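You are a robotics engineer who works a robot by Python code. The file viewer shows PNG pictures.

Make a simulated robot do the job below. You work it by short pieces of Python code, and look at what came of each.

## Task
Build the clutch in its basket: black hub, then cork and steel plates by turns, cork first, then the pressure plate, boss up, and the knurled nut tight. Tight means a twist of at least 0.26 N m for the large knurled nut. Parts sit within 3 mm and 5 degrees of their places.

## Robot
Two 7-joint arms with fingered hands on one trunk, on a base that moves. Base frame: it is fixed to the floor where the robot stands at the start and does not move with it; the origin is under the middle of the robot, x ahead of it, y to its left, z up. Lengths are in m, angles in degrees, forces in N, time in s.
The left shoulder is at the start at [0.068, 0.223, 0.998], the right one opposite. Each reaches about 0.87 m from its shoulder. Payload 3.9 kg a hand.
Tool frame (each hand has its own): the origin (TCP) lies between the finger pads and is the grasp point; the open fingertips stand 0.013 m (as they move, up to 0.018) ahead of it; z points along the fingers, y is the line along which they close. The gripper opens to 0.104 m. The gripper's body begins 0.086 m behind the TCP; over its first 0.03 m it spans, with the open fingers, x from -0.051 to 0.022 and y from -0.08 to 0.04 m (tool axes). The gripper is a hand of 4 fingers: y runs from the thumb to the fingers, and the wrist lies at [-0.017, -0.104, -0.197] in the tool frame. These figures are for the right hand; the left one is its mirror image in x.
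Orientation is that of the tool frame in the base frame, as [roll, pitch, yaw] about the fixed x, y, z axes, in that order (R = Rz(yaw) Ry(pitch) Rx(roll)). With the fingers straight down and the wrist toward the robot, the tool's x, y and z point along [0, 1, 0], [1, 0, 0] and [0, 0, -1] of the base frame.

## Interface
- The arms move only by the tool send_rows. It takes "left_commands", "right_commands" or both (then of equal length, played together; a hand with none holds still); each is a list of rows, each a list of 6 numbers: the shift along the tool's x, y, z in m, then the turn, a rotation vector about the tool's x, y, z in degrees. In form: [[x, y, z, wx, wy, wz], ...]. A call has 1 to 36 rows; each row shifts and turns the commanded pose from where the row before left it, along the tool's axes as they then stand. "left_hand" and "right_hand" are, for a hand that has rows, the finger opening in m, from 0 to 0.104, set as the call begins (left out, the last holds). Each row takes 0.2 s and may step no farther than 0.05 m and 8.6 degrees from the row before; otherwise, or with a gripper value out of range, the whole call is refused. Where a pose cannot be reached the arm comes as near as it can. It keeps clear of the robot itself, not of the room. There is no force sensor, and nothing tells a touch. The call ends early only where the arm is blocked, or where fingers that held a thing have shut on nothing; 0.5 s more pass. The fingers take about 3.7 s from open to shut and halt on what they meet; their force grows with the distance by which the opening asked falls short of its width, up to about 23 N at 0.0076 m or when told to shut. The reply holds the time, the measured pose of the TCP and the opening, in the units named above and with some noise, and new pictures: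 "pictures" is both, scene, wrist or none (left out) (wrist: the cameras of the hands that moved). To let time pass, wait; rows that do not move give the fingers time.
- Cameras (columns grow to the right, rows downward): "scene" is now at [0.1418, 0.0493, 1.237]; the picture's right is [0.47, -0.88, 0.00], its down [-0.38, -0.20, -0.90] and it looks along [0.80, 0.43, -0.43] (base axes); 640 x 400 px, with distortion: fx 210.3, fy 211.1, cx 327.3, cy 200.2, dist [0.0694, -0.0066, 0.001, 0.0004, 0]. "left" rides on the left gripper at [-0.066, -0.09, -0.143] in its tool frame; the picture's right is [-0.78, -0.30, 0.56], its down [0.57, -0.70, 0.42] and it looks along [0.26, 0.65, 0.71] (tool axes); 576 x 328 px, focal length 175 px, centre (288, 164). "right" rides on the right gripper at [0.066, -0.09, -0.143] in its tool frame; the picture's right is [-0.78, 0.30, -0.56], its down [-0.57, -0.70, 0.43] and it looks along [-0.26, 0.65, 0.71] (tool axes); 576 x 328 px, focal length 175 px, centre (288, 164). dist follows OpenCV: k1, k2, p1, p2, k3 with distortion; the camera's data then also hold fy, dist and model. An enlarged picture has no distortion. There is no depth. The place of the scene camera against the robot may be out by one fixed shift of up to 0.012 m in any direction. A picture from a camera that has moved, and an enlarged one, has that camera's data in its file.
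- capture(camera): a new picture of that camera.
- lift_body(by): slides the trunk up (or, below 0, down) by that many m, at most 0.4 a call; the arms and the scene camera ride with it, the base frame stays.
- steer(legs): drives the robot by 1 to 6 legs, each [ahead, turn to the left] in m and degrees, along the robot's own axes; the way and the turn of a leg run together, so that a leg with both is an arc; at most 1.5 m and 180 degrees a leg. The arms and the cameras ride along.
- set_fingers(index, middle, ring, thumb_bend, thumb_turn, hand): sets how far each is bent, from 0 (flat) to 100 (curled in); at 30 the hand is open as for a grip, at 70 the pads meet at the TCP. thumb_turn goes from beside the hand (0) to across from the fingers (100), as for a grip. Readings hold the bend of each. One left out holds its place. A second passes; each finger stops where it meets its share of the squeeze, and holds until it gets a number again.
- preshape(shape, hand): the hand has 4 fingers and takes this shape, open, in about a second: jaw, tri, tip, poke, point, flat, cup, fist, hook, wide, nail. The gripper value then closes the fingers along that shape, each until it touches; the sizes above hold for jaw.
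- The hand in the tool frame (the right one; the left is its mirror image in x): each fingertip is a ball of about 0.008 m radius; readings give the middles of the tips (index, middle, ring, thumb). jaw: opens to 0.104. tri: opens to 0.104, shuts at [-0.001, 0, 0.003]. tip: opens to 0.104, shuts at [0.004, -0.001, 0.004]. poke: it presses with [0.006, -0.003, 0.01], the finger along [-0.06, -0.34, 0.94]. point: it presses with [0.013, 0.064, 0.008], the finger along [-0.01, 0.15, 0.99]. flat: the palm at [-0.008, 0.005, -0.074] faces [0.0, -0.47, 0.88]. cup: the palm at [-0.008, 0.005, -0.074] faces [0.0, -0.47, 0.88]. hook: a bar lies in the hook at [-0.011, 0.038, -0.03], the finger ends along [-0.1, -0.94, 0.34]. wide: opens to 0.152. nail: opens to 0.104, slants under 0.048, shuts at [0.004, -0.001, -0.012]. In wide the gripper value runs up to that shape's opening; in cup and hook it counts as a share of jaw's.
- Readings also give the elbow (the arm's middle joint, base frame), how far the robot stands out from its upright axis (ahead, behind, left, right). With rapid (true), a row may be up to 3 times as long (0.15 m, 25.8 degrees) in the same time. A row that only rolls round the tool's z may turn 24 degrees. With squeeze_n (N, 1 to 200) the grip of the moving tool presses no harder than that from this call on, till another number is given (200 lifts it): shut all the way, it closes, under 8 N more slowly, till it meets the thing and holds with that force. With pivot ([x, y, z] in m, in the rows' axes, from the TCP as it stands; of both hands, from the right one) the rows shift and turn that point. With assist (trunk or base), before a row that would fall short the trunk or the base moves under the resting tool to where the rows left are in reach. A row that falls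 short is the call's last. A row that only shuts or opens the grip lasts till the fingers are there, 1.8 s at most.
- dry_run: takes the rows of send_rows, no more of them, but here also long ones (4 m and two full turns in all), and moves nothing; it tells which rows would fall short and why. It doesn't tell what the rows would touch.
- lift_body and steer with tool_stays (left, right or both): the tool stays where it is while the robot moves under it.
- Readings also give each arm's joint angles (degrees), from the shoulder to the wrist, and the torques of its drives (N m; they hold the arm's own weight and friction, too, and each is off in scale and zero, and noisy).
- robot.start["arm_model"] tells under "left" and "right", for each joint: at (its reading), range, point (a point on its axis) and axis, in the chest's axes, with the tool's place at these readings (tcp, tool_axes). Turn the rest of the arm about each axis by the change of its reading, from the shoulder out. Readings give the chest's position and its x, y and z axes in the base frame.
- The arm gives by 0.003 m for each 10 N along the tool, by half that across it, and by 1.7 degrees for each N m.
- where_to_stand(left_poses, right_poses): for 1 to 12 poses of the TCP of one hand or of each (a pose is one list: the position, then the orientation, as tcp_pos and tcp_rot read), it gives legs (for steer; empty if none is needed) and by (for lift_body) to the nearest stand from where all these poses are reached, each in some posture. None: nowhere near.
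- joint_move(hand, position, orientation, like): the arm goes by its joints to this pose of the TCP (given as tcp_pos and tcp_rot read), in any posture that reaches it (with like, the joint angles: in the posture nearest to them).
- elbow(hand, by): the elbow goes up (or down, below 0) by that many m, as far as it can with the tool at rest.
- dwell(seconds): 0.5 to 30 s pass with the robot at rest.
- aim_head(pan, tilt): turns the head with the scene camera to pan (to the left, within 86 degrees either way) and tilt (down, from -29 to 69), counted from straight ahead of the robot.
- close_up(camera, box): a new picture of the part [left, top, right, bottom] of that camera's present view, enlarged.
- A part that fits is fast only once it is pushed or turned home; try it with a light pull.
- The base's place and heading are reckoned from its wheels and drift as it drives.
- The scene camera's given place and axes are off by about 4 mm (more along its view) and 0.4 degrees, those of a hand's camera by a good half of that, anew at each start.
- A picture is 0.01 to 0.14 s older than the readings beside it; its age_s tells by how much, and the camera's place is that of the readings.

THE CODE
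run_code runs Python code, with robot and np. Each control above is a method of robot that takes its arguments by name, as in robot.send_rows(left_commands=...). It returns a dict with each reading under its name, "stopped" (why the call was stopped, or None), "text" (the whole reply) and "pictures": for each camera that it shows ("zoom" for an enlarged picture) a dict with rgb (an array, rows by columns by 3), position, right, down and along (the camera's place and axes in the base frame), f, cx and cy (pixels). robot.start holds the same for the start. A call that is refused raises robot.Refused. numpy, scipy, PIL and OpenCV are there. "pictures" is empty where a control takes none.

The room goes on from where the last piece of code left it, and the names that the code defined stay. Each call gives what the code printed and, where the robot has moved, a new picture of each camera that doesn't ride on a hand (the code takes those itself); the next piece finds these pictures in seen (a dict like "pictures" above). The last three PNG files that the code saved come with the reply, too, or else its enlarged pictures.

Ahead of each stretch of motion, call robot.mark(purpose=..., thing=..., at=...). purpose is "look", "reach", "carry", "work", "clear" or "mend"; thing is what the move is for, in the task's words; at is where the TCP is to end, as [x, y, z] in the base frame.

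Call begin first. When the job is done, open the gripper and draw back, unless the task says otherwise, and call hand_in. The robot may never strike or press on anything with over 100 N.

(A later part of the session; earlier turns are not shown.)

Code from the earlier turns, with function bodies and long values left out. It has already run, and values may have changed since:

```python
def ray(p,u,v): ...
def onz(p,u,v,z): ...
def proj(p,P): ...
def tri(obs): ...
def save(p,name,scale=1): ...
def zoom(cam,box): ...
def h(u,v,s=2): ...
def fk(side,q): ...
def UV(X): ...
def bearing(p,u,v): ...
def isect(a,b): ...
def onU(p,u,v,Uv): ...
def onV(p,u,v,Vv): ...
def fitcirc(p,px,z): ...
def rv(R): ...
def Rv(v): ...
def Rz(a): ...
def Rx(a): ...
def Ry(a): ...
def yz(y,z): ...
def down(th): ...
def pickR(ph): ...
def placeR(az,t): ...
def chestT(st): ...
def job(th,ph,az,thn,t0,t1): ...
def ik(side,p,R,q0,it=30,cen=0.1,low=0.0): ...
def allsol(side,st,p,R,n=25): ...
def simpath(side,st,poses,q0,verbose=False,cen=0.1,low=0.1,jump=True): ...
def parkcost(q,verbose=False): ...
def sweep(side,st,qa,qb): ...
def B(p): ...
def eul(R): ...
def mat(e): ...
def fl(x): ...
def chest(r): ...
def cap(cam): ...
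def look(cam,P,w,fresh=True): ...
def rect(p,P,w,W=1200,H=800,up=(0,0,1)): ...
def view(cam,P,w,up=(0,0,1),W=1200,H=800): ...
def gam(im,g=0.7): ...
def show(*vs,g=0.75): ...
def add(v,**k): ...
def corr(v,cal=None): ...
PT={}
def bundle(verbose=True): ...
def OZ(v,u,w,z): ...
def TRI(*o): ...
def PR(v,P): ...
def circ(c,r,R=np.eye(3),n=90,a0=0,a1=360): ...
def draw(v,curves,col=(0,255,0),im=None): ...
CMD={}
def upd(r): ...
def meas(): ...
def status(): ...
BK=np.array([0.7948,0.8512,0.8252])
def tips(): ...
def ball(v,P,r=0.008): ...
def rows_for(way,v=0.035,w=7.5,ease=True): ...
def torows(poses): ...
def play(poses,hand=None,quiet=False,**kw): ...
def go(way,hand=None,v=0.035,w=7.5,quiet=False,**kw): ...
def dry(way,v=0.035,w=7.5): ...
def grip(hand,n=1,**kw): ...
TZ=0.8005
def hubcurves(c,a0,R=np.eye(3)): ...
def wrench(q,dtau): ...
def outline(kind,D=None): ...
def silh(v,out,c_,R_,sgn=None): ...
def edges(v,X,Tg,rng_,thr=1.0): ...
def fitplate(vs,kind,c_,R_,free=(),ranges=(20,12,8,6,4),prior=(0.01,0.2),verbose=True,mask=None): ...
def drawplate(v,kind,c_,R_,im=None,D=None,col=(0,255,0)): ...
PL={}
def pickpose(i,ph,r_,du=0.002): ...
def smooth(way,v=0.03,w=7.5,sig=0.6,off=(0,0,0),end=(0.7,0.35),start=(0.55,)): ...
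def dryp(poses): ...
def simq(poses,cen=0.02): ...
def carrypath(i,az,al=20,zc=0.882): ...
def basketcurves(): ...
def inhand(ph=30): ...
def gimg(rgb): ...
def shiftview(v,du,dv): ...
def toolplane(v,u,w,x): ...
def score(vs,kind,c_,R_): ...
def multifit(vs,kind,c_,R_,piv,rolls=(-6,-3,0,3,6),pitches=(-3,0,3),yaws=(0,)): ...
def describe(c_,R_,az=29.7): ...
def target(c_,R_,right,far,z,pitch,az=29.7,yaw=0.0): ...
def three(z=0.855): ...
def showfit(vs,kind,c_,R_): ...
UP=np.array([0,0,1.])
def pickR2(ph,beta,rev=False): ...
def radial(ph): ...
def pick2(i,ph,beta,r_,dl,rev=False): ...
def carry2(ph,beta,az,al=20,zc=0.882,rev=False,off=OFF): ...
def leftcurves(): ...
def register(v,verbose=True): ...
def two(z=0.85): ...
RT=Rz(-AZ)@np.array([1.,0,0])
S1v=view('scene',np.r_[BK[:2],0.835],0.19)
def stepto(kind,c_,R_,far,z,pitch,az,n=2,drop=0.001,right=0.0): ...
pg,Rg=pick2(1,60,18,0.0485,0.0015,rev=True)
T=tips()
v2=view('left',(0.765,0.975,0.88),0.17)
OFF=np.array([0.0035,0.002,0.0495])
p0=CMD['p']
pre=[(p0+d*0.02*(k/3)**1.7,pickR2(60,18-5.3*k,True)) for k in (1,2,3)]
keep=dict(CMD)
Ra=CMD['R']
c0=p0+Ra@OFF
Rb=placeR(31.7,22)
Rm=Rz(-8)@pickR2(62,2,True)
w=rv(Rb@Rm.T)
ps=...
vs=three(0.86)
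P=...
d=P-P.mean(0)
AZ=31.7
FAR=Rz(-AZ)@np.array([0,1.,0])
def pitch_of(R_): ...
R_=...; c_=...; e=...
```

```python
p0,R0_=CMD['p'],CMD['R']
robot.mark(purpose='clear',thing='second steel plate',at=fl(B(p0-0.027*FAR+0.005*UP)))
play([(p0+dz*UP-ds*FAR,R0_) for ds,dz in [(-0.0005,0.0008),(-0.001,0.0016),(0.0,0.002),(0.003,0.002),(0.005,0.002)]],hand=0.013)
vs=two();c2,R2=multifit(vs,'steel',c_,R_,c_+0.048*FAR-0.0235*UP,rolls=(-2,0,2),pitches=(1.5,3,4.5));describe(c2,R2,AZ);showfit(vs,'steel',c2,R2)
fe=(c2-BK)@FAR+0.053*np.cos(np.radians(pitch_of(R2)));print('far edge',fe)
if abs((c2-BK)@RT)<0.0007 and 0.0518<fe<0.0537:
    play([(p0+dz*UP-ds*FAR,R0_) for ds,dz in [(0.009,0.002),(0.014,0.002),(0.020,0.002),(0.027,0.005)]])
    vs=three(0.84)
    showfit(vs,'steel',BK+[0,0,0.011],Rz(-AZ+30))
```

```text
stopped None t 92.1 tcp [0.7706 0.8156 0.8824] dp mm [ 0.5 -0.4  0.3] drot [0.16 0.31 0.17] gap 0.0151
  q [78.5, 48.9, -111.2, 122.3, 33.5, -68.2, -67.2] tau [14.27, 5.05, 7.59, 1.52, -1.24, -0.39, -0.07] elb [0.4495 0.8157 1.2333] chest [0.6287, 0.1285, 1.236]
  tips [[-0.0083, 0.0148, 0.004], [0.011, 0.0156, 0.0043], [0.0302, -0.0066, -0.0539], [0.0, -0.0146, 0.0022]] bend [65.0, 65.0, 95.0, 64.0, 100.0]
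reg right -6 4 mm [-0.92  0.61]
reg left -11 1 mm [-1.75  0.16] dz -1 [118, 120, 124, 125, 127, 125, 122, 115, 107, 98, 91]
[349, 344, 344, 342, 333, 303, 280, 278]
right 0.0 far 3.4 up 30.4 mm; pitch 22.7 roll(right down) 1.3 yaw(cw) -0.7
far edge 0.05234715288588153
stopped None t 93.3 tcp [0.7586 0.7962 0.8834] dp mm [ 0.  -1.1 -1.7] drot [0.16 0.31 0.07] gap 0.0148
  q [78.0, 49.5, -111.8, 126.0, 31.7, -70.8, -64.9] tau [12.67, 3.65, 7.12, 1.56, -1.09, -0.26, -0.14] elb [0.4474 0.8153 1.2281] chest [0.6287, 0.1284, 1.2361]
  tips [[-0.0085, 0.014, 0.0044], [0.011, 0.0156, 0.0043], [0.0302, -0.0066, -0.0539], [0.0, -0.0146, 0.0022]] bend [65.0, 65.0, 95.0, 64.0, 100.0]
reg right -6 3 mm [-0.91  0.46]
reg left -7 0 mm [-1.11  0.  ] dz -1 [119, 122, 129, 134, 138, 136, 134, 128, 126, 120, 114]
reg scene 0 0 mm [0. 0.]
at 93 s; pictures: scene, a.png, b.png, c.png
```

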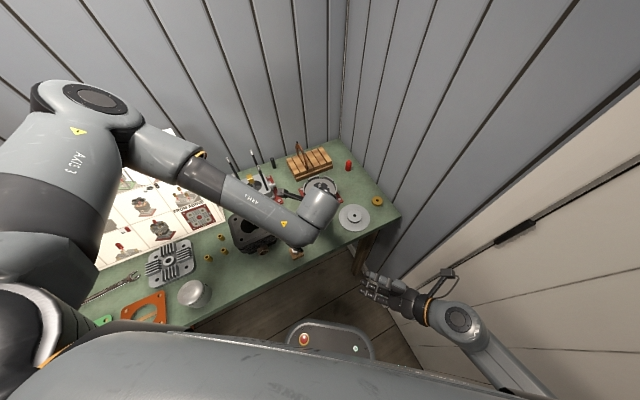

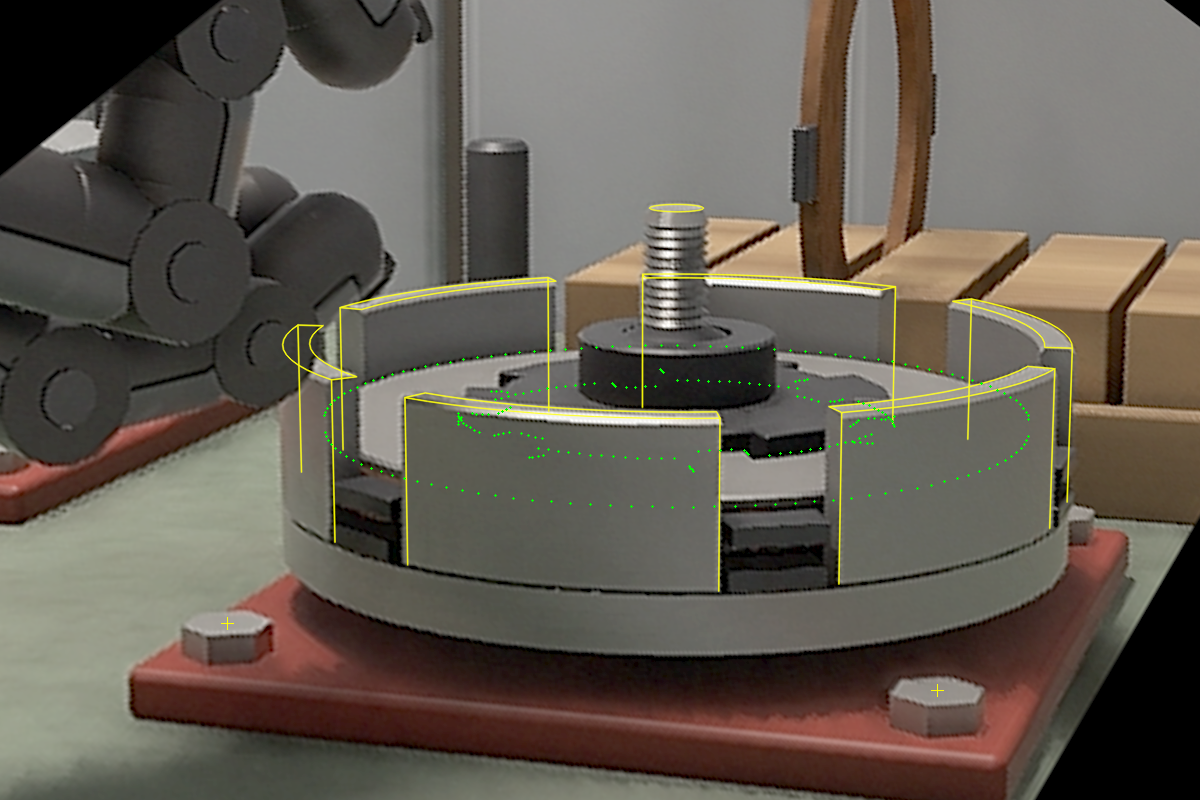

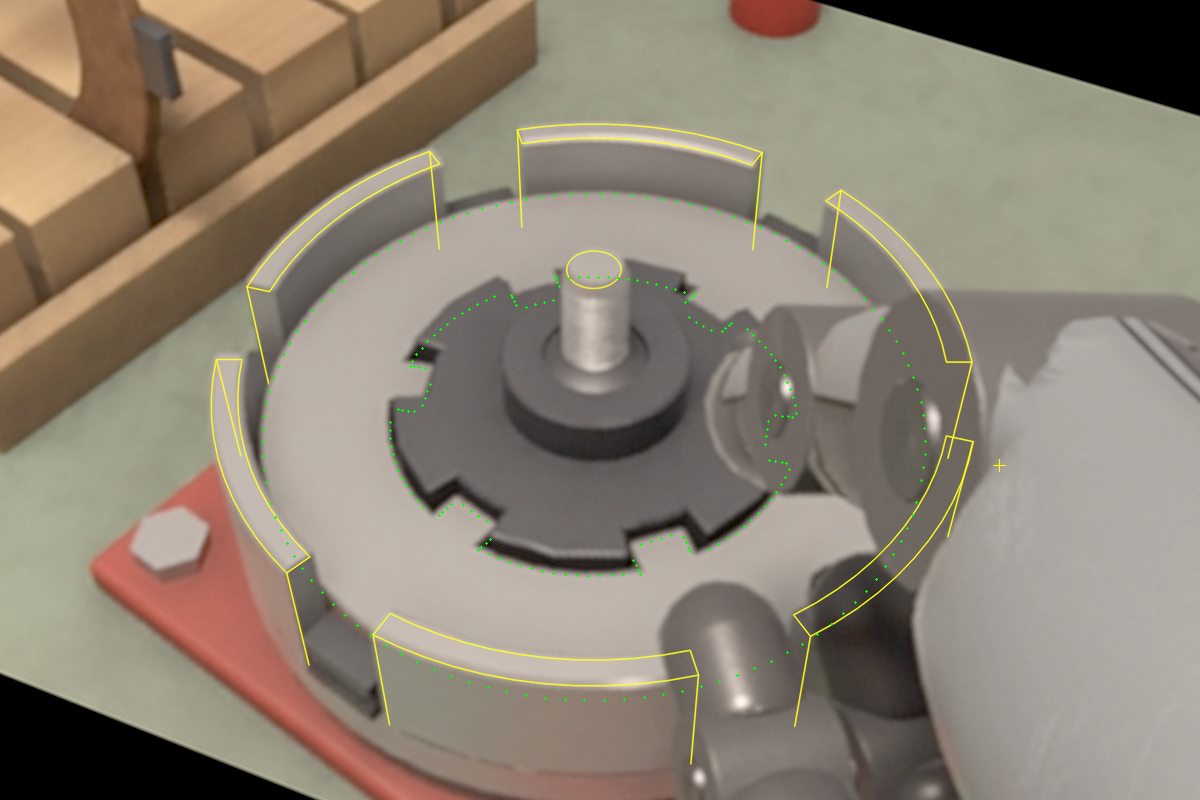

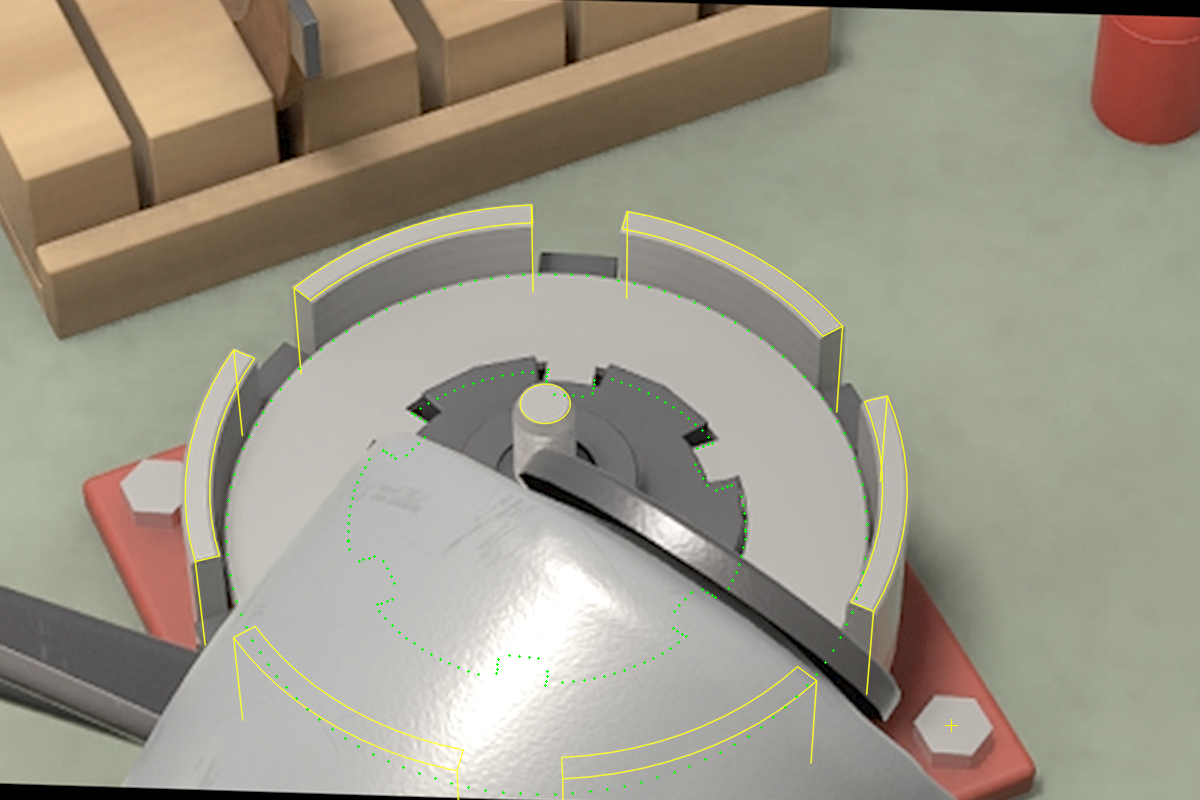

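```python
pg,Rg=pick2(2,30,0,0.050,0.0003)
p0,R0_=CMD['p'],CMD['R'];w=rv(Rg@R0_.T)
ps=smooth([(p0+[0.002,0.006,0.03],Rv(0.15*w)@R0_),(pg+radial(30)*0.055+[0,-0.008,0],Rv(0.97*w)@R0_),(pg+radial(30)*0.035,Rg),(pg,Rg)],v=0.025,end=(0.7,0.55,0.45,0.35,0.2))
dryp(ps);q=simq(ps);print(q[::4]);print(np.array([p-pg for p,R in ps[-7:]]))
assert np.abs(np.diff(q[:,:7],axis=0)).max()<20
robot.mark(purpose='reach',thing='third cork plate',at=fl(B(pg)))
play(ps,quiet=True)
grip(0.0,squeeze_n=16)
T=tips();print(T,np.linalg.norm((T-PL[2][0])[:,1:],axis=1))
v1=view('right',(0.79,0.965,0.895),0.16);v3=view('scene',np.r_[BK[:2],0.835],0.19)
show(drawplate(v1,'cork',*PL[2],im=draw(v1,[ball(v1,t) for t in T])),v3,g=0.6)
OFF=np.array([0.0035,0.001,0.050])
ps=carry2(30,0,29.7,al=22,off=OFF);dryp(ps)
```

```text
21 every row is in reach
[[  77.     51.   -110.    127.     32.    -70.    -63.      0.      0.44    0.82    1.23]
 [  73.     58.    -98.    127.     37.    -63.    -46.      0.      0.4     0.82    1.23]
 [  67.     62.    -88.    122.     39.    -55.    -28.      0.      0.37    0.81    1.22]
 [  60.     64.    -79.    116.     38.    -48.     -8.      0.      0.35    0.81    1.2 ]
 [  53.     61.    -71.    106.     35.    -41.     11.      0.      0.35    0.8     1.18]
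 [  51.     58.    -71.     99.     33.    -37.     10.      0.      0.36    0.8     1.16]]
[[-0.0027 -0.0475  0.0441]
 [-0.0006 -0.0343  0.043 ]
 [-0.0001 -0.0212  0.0321]
 [-0.     -0.0129  0.0212]
 [-0.     -0.0069  0.0118]
 [ 0.     -0.0025  0.0043]
 [ 0.     -0.     -0.    ]]
stopped None t 99.2 tcp [0.7915 0.9758 0.9048] dp mm [ 0.2 -0.8 -1.5] drot [0.2  0.17 0.1 ] gap 0.0
  q [53.0, 58.9, -73.9, 99.5, 32.7, -36.2, 12.4] tau [15.86, 6.65, 10.07, 1.61, -1.22, 0.53, -0.05] elb [0.3589 0.8023 1.1667] chest [0.6287, 0.1286, 1.2363]
  tips [[-0.0069, 0.0065, 0.0035], [0.0114, 0.0059, 0.0031], [0.0302, -0.0079, -0.06], [0.0006, -0.0088, 0.002]] bend [70.0, 71.0, 99.0, 69.0, 100.0]
[[0.798  0.9716 0.8983]
 [0.7974 0.9872 0.9078]
 [0.7838 0.9717 0.9719]
 [0.7827 0.9773 0.9034]] [0.0465 0.0468 0.1126 0.0472]
22 every row is in reach
at 99 s; pictures: scene, a.png, b.png
```

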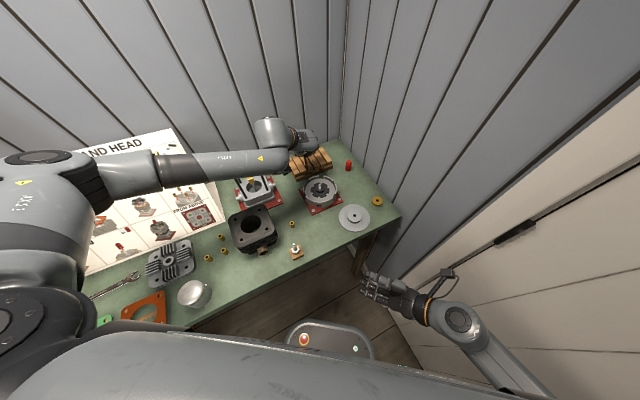

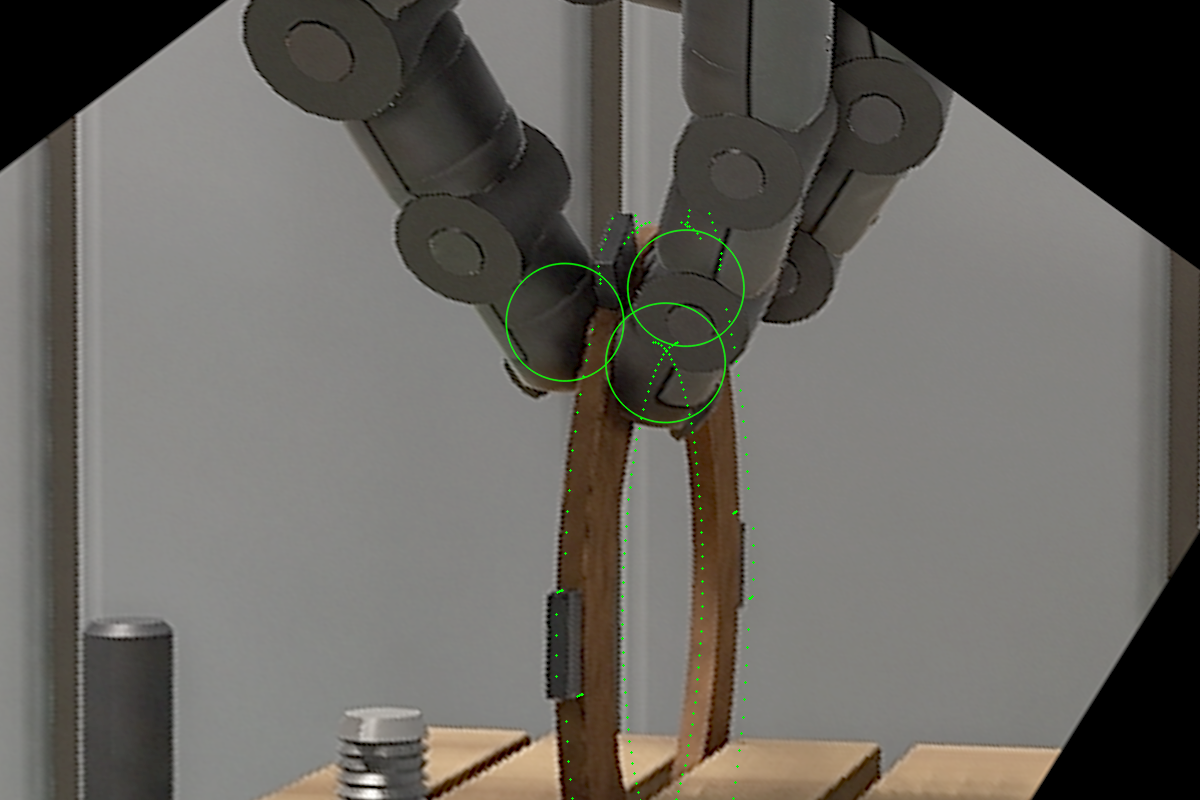

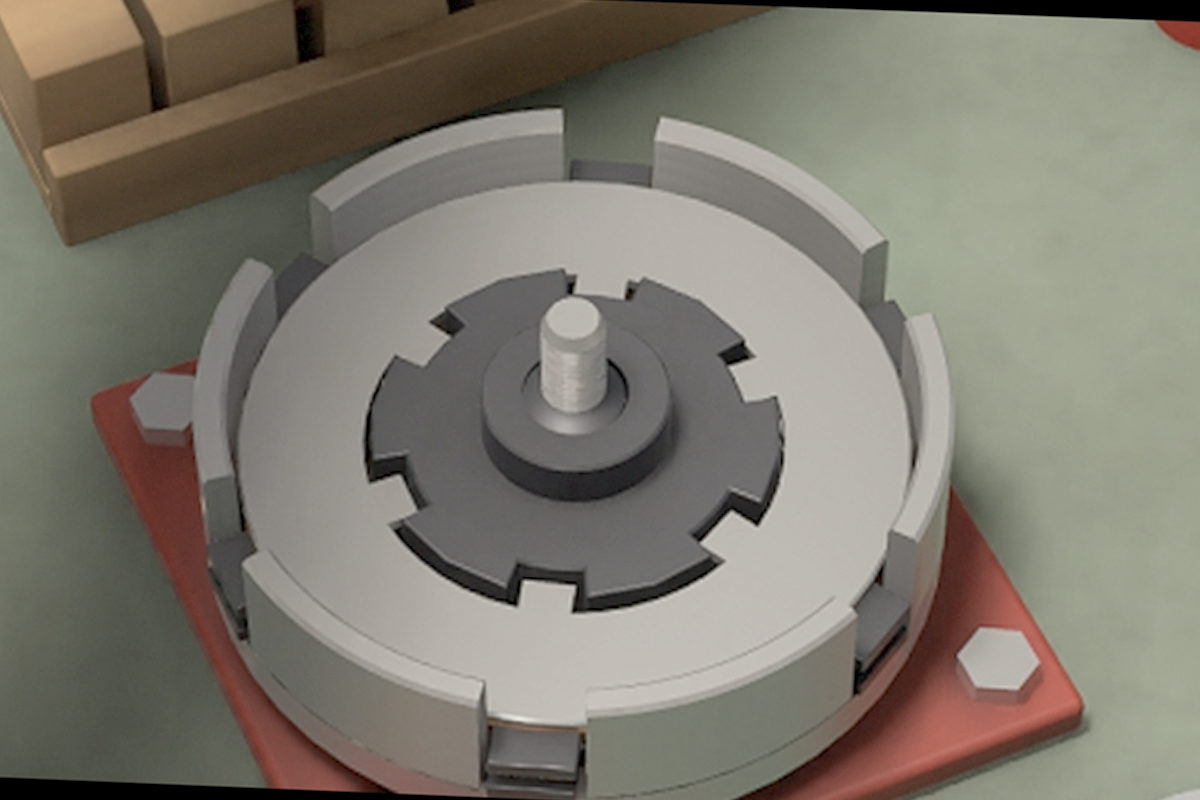

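```python
FAR=Rz(-29.7)@np.array([0,1.,0])
Ra=CMD['R'];c0=CMD['p']+Ra@OFF;Rb=placeR(29.7,22)@Rz(2);w=rv(Rb@Ra.T)
ps=smooth([(c0+radial(15)*0.05,Ra),(np.array([0.792,0.94,0.935]),Rv(w*0.3)@Ra),(np.r_[BK[:2],0.917]+[0,0.008,0],Rv(w*0.9)@Ra),(np.r_[BK[:2],0.881]+0.002*FAR,Rb)],off=OFF,v=0.025,start=(0.4,0.6))
dryp(ps)
low=[min((p+R@OFF+0.06*(np.cos(a)*R[:,0]+np.sin(a)*R[:,2]))[2] for a in np.linspace(0,6.28,24)) for p,R in ps];print(np.round(low,3))
robot.mark(purpose='carry',thing='third cork plate',at=fl(B(np.r_[BK[:2],0.859]-Rb@OFF)))
play(ps)
vs=three(0.86)
c_,R_=multifit(vs,'cork',*inhand(),meas()[0],rolls=(-4,-2,0,2),pitches=(-4,-2,0,2));describe(c_,R_)
print('in tool',CMD['R'].T@(c_-CMD['p']));showfit(vs,'cork',c_,R_)
```

```text
20 every row is in reach
[0.814 0.828 0.85  0.859 0.864 0.87  0.875 0.879 0.88  0.881 0.882 0.884 0.885 0.887 0.889 0.891 0.89  0.88  0.866 0.859]
stopped None t 103.9 tcp [0.77   0.8147 0.9013] dp mm [-0.  -1.7  0.5] drot [ 0.03  0.03 -0.15] gap 0.0
  q [79.0, 50.6, -110.4, 124.6, 32.2, -69.0, -64.3] tau [14.53, 5.12, 7.29, 1.26, -1.38, -0.36, -0.1] elb [0.4454 0.8175 1.2361] chest [0.629, 0.1282, 1.2389]
  tips [[-0.0069, 0.0065, 0.0035], [0.0109, 0.0057, 0.0036], [0.0298, -0.0039, -0.0642], [0.0006, -0.0088, 0.002]] bend [70.0, 70.0, 100.0, 69.0, 100.0]
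reg right -6 4 mm [-0.92  0.61]
reg left -2 0 mm [-0.34  0.  ] dz 0 [95, 96, 101, 108, 110, 110, 108, 103, 99, 99, 96]
reg scene 14 28 mm [2.36 4.71]
[444, 443, 442, 438, 436, 312, 291, 287]
right 1.2 far 1.7 up 58.6 mm; pitch 21.6 roll(right down) 2.9 yaw(cw) -0.3
in tool [ 0.0046 -0.0008  0.0489]
at 104 s; pictures: scene, a.png, b.png, c.png
```

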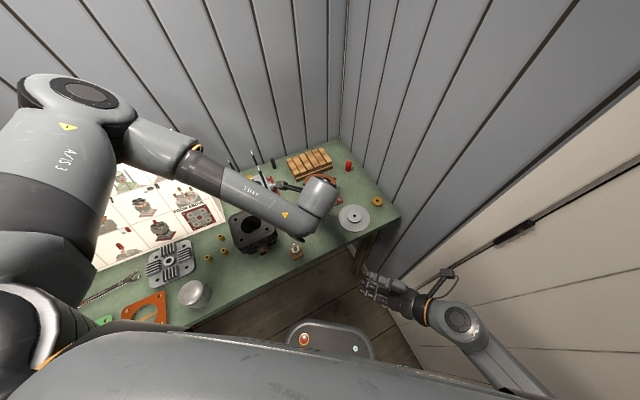

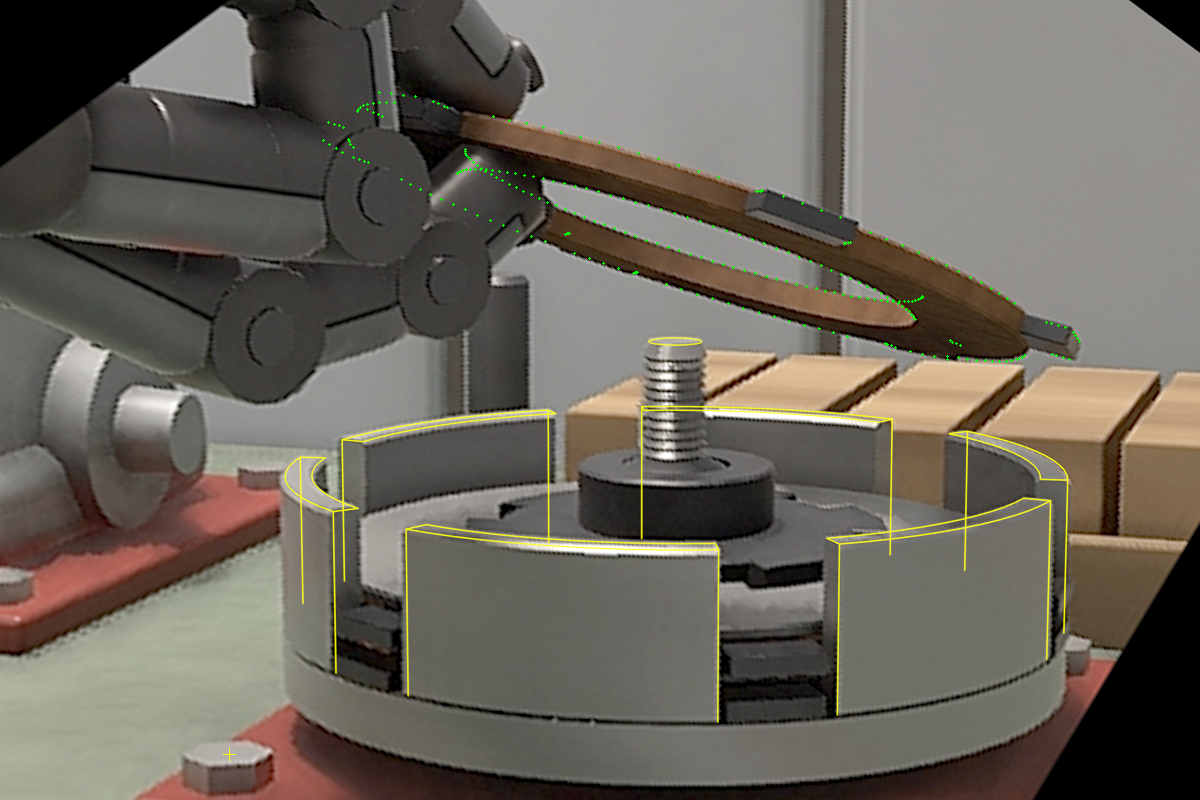

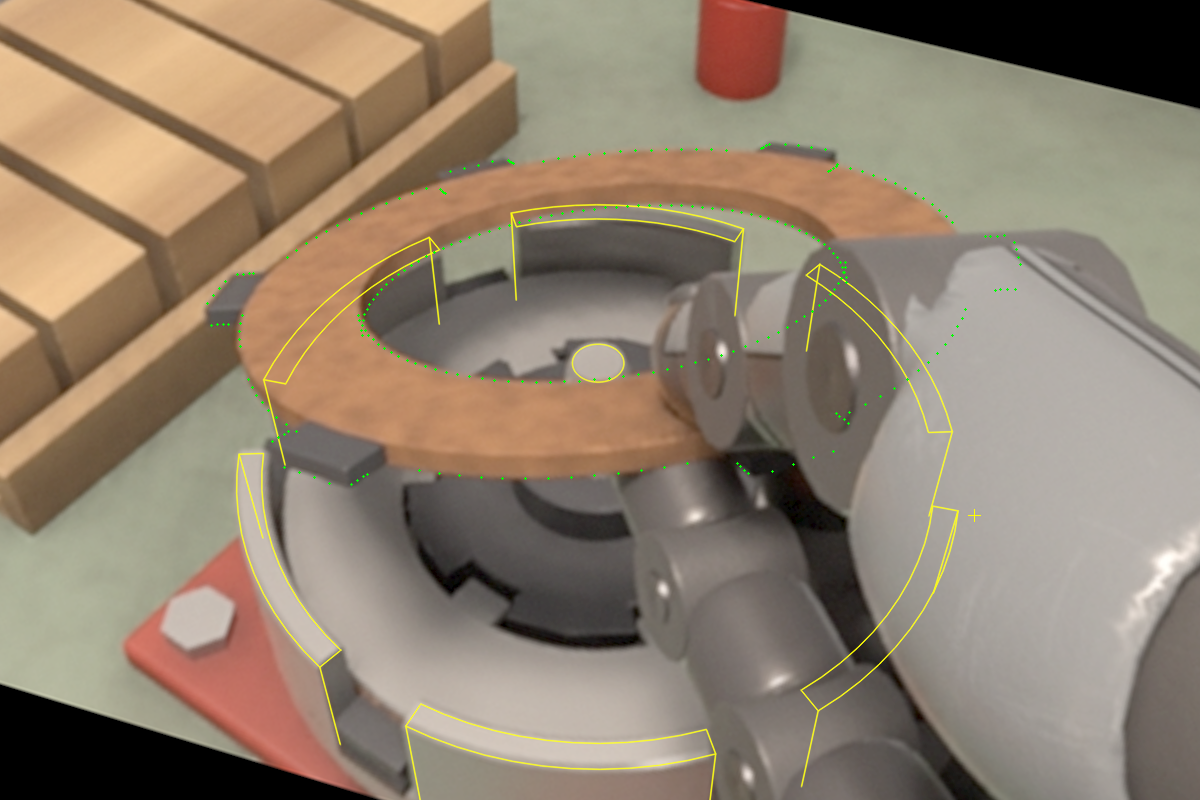

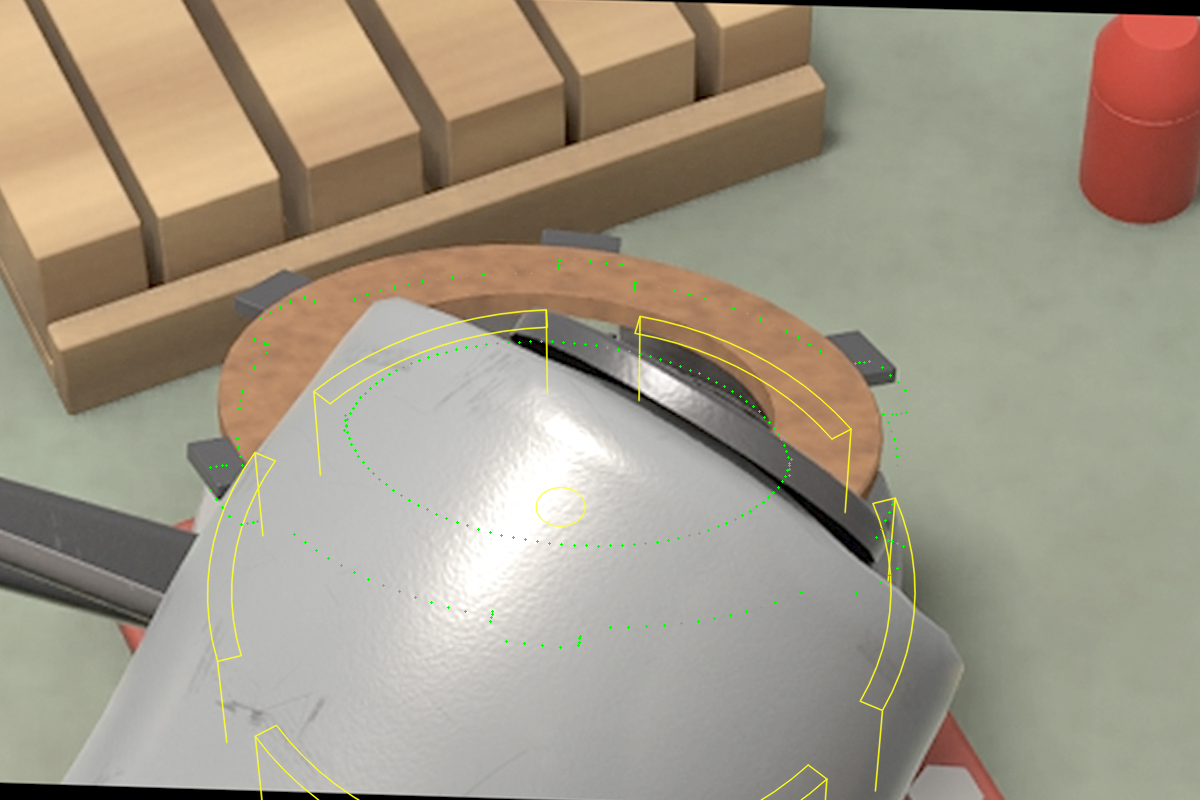

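```python
shiftview(vs[2],-15,-28)
c_,R_=multifit(vs,'cork',c_,R_,c_,rolls=(0,),pitches=(0,));describe(c_,R_)
c_,R_,e=stepto('cork',c_,R_,0.0028,0.865,23,29.7,n=3,drop=0.003)
if e<0.002:
    al=pitch_of(R_);a_=np.radians(al)
    c_,R_,e=stepto('cork',c_,R_,0.003,0.8366+0.053*np.sin(a_)+0.0018,al,29.7,n=1,drop=0.001)
status()
```

```text
[514]
right 1.2 far 1.6 up 58.7 mm; pitch 21.6 roll(right down) 3.0 yaw(cw) -0.6
reg right -6 4 mm [-0.92  0.61]
reg left -4 3 mm [-0.63  0.47] dz 2 [107, 109, 110, 110, 110, 111, 111, 114, 113, 107, 99]
[363, 363, 362, 362, 362, 361, 361, 361]
right 0.6 far 2.9 up 39.5 mm; pitch 24.5 roll(right down) -0.3 yaw(cw) 0.2
reg right -6 3 mm [-0.92  0.46]
reg left -5 4 mm [-0.78  0.63] dz 3 [106, 107, 110, 109, 108, 109, 108, 110, 111, 109, 102]
[358, 358, 358, 356, 356, 355, 354, 345]
right -0.2 far 2.7 up 35.7 mm; pitch 24.5 roll(right down) 0.0 yaw(cw) 0.5
stopped None t 106.0 tcp [0.7688 0.8173 0.879 ] dp mm [-0.3 -1.6 -1.1] drot [ 0.16  0.15 -0.03] gap 0.0
  q [76.4, 50.6, -110.5, 122.3, 30.3, -65.5, -63.4] tau [13.27, 5.39, 7.5, 1.65, -1.36, -0.24, -0.08] elb [0.4381 0.8184 1.2247] chest [0.629, 0.1282, 1.2389]
  tips [[-0.0069, 0.0065, 0.0035], [0.0109, 0.0057, 0.0036], [0.0298, -0.0039, -0.0642], [0.0, -0.0101, 0.0035]] bend [70.0, 70.0, 100.0, 70.0, 100.0]
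at 106 s; pictures: scene, a.png, b.png
```

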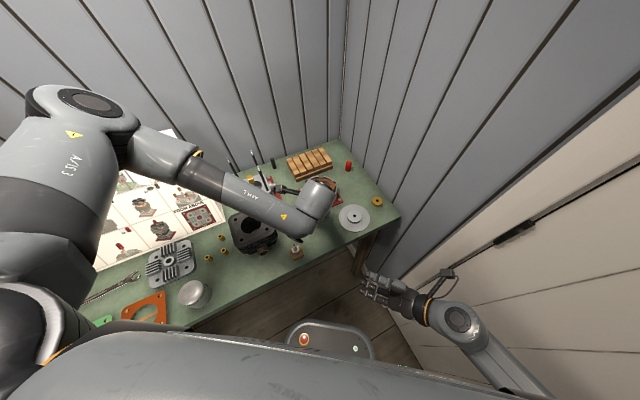

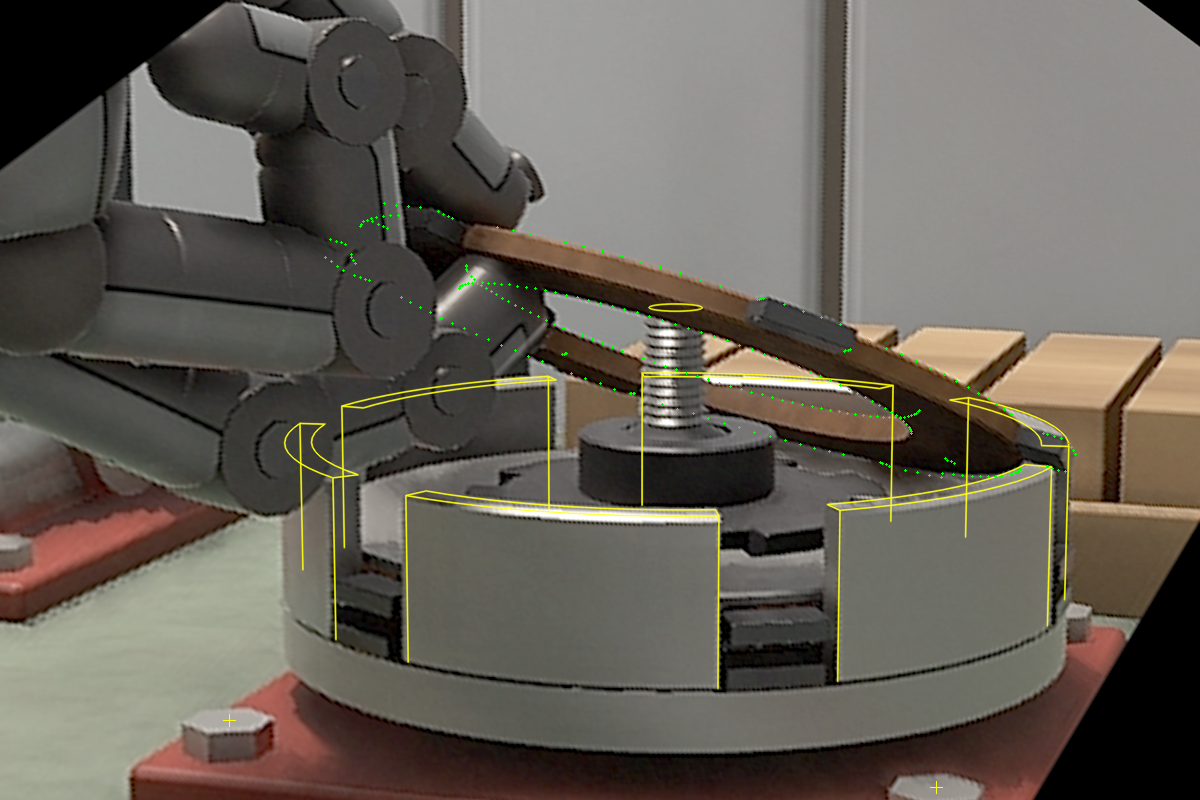

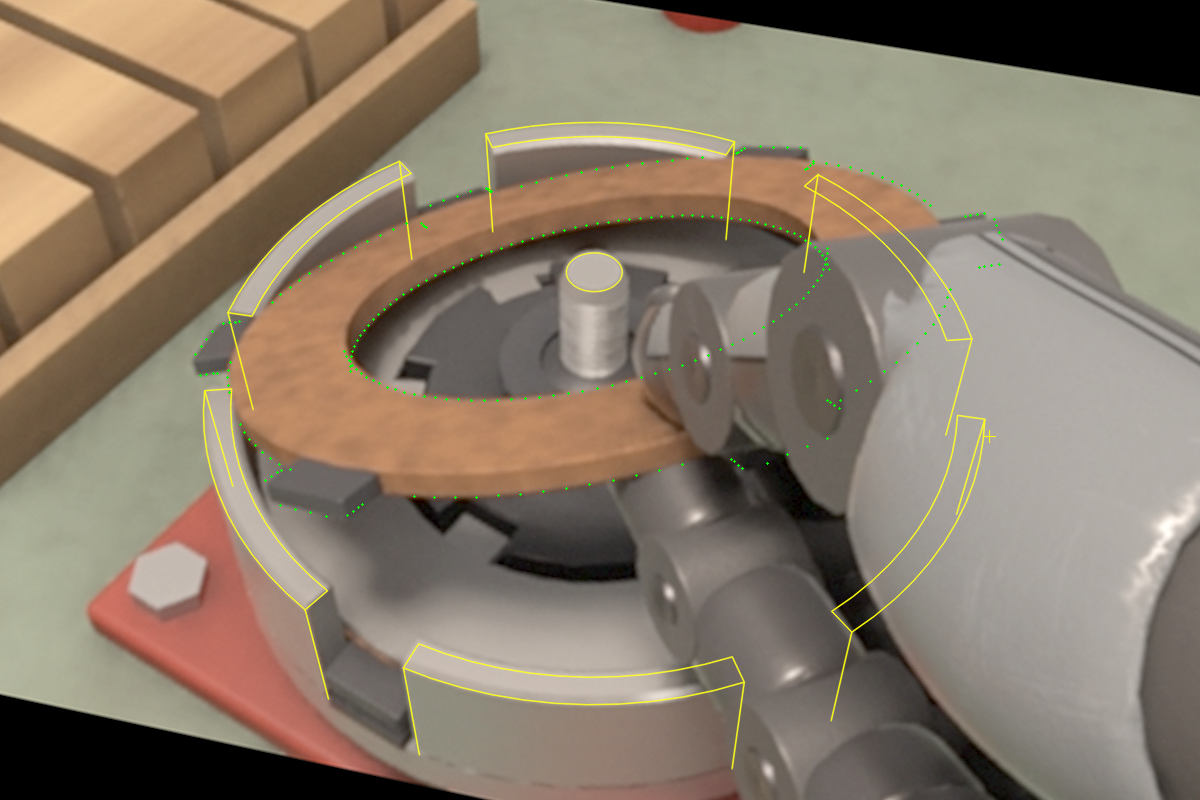

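```python
p0,R0_=CMD['p'],CMD['R']
robot.mark(purpose='clear',thing='third cork plate',at=fl(B(p0-0.03*FAR+0.005*UP)))
play([(p0+dz*UP-ds*FAR,R0_) for ds,dz in [(-0.0008,0.0005),(-0.0012,0.0015),(0.0005,0.002),(0.005,0.002),(0.010,0.002),(0.015,0.001),(0.020,0.001),(0.025,0.0015),(0.030,0.005)]],hand=0.013)
vs=three(0.84)
showfit(vs,'cork',BK+[0,0,0.014],Rz(-29.7+30))
```

```text
stopped None t 109.2 tcp [0.754  0.7912 0.887 ] dp mm [-0.1 -1.6  1.9] drot [ 0.06 -0.03  0.07] gap 0.0124
  q [75.7, 51.7, -111.1, 127.6, 27.9, -69.2, -60.6] tau [12.67, 3.74, 7.03, 1.7, -1.17, -0.28, -0.13] elb [0.432  0.8164 1.2258] chest [0.6289, 0.1283, 1.2389]
  tips [[-0.0075, 0.0142, 0.0045], [0.0108, 0.0146, 0.0042], [0.0294, -0.0073, -0.0538], [-0.0003, -0.0147, 0.0029]] bend [66.0, 65.0, 95.0, 66.0, 100.0]
reg right -5 3 mm [-0.76  0.46]
reg left -11 1 mm [-1.75  0.16] dz -1 [133, 137, 141, 143, 146, 144, 142, 139, 132, 125, 120]
reg scene 0 1 mm [0.   0.16]
at 109 s; pictures: scene, a.png, b.png, c.png
```

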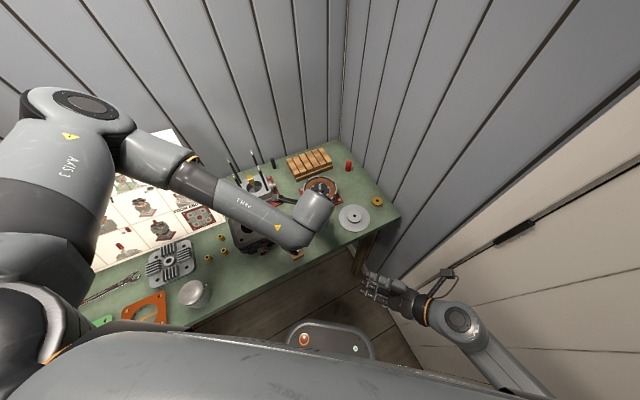

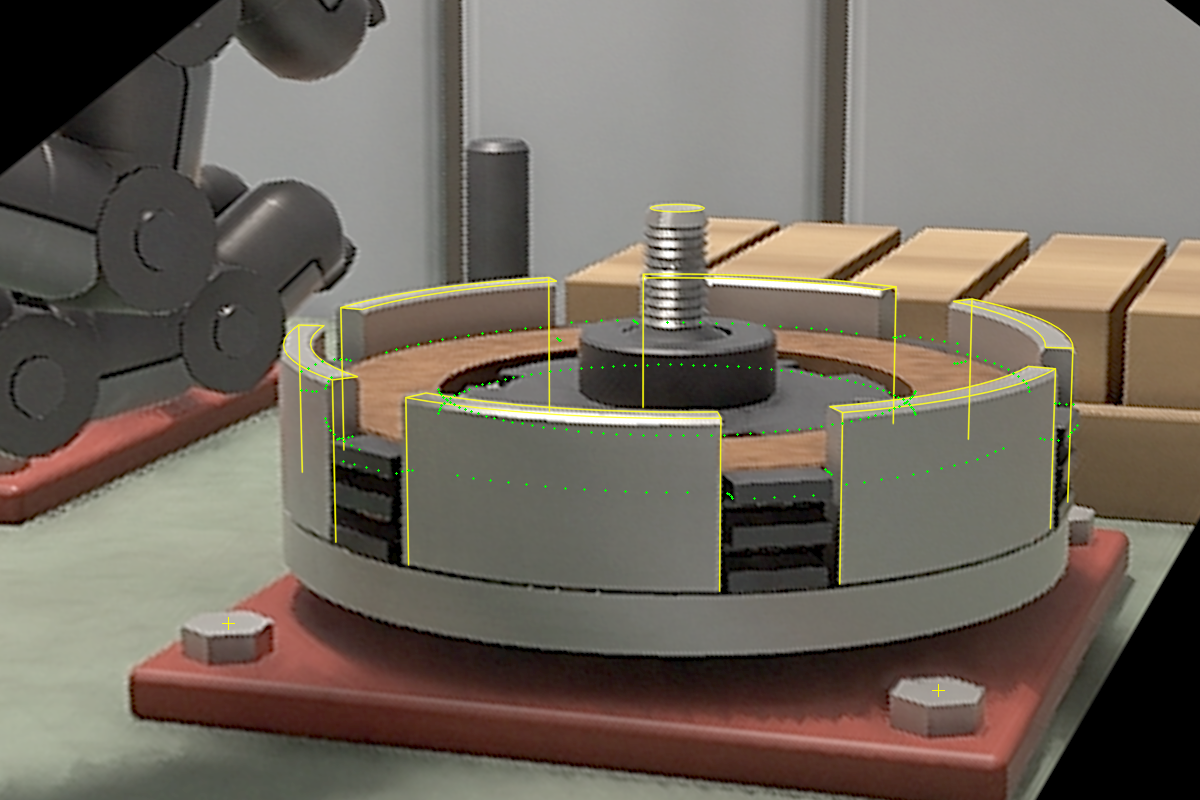

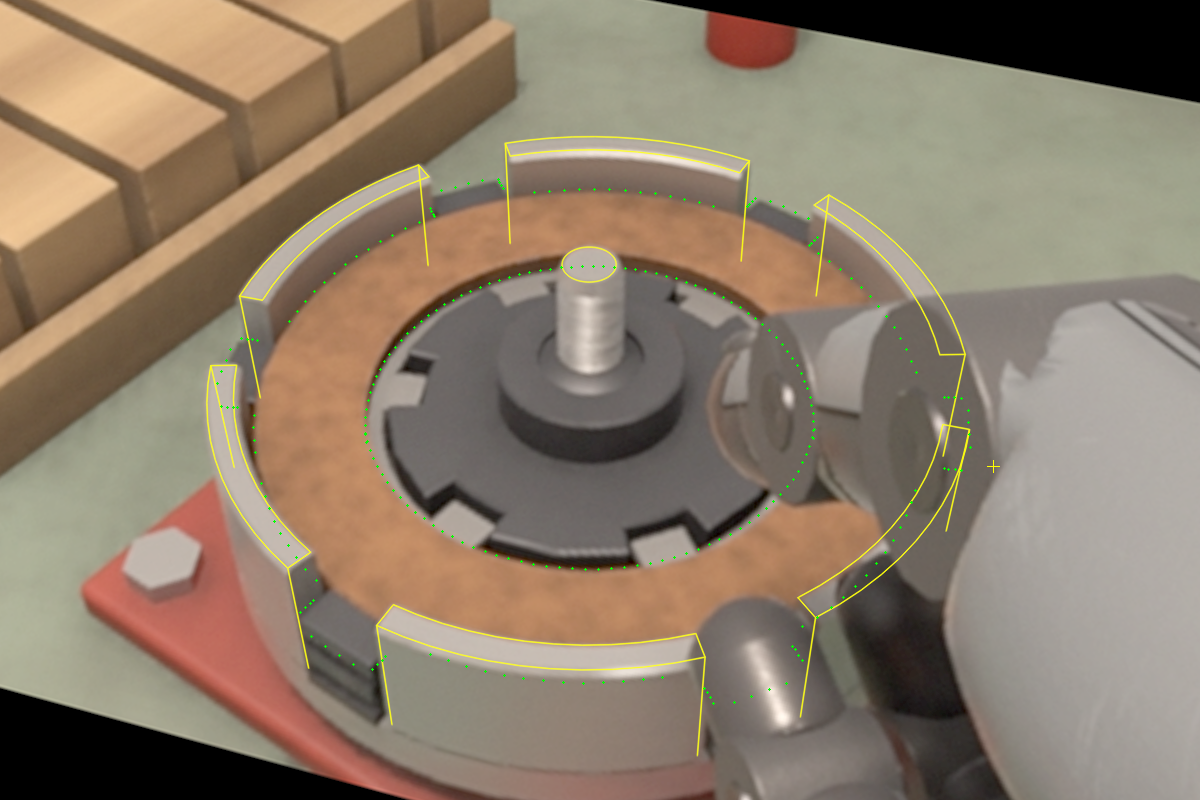

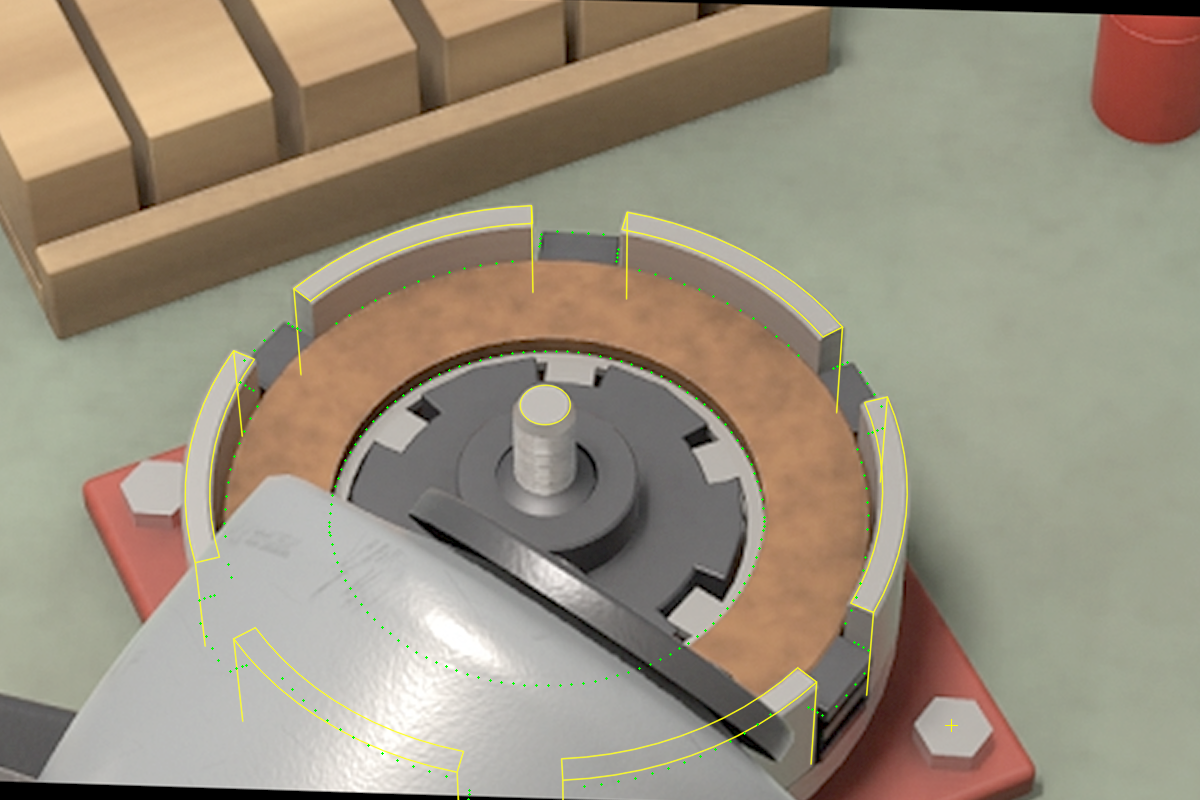

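```python
P_r=view('right',PT['pp']-[0,0,0.008],0.125);N_r=view('right',PT['nut']-[0,0,0.008],0.06);N_s=view('scene',(0.92,0.725,0.81),0.26)
ppc=lambda c_:[circ(c_+[0,0,0.0156],0.024),circ(c_+[0,0,0.0156],0.0056),circ(c_+[0,0,0.0045],0.024),circ(c_+[0,0,0.0045],0.053),circ(c_,0.053)]
nutc=lambda c_:[circ(c_+[0,0,0.0165],0.018),circ(c_+[0,0,0.0165],0.005),circ(c_+[0,0,0.0045],0.018)]
PP=np.r_[PT['pp'][:2],TZ];NUT=np.r_[PT['nut'][:2],TZ]
show(draw(P_r,ppc(PP)),draw(N_r,nutc(NUT)),draw(N_s,ppc(PP)+nutc(NUT)))
```

```text
at 109 s; pictures: a.png, b.png, c.png
```

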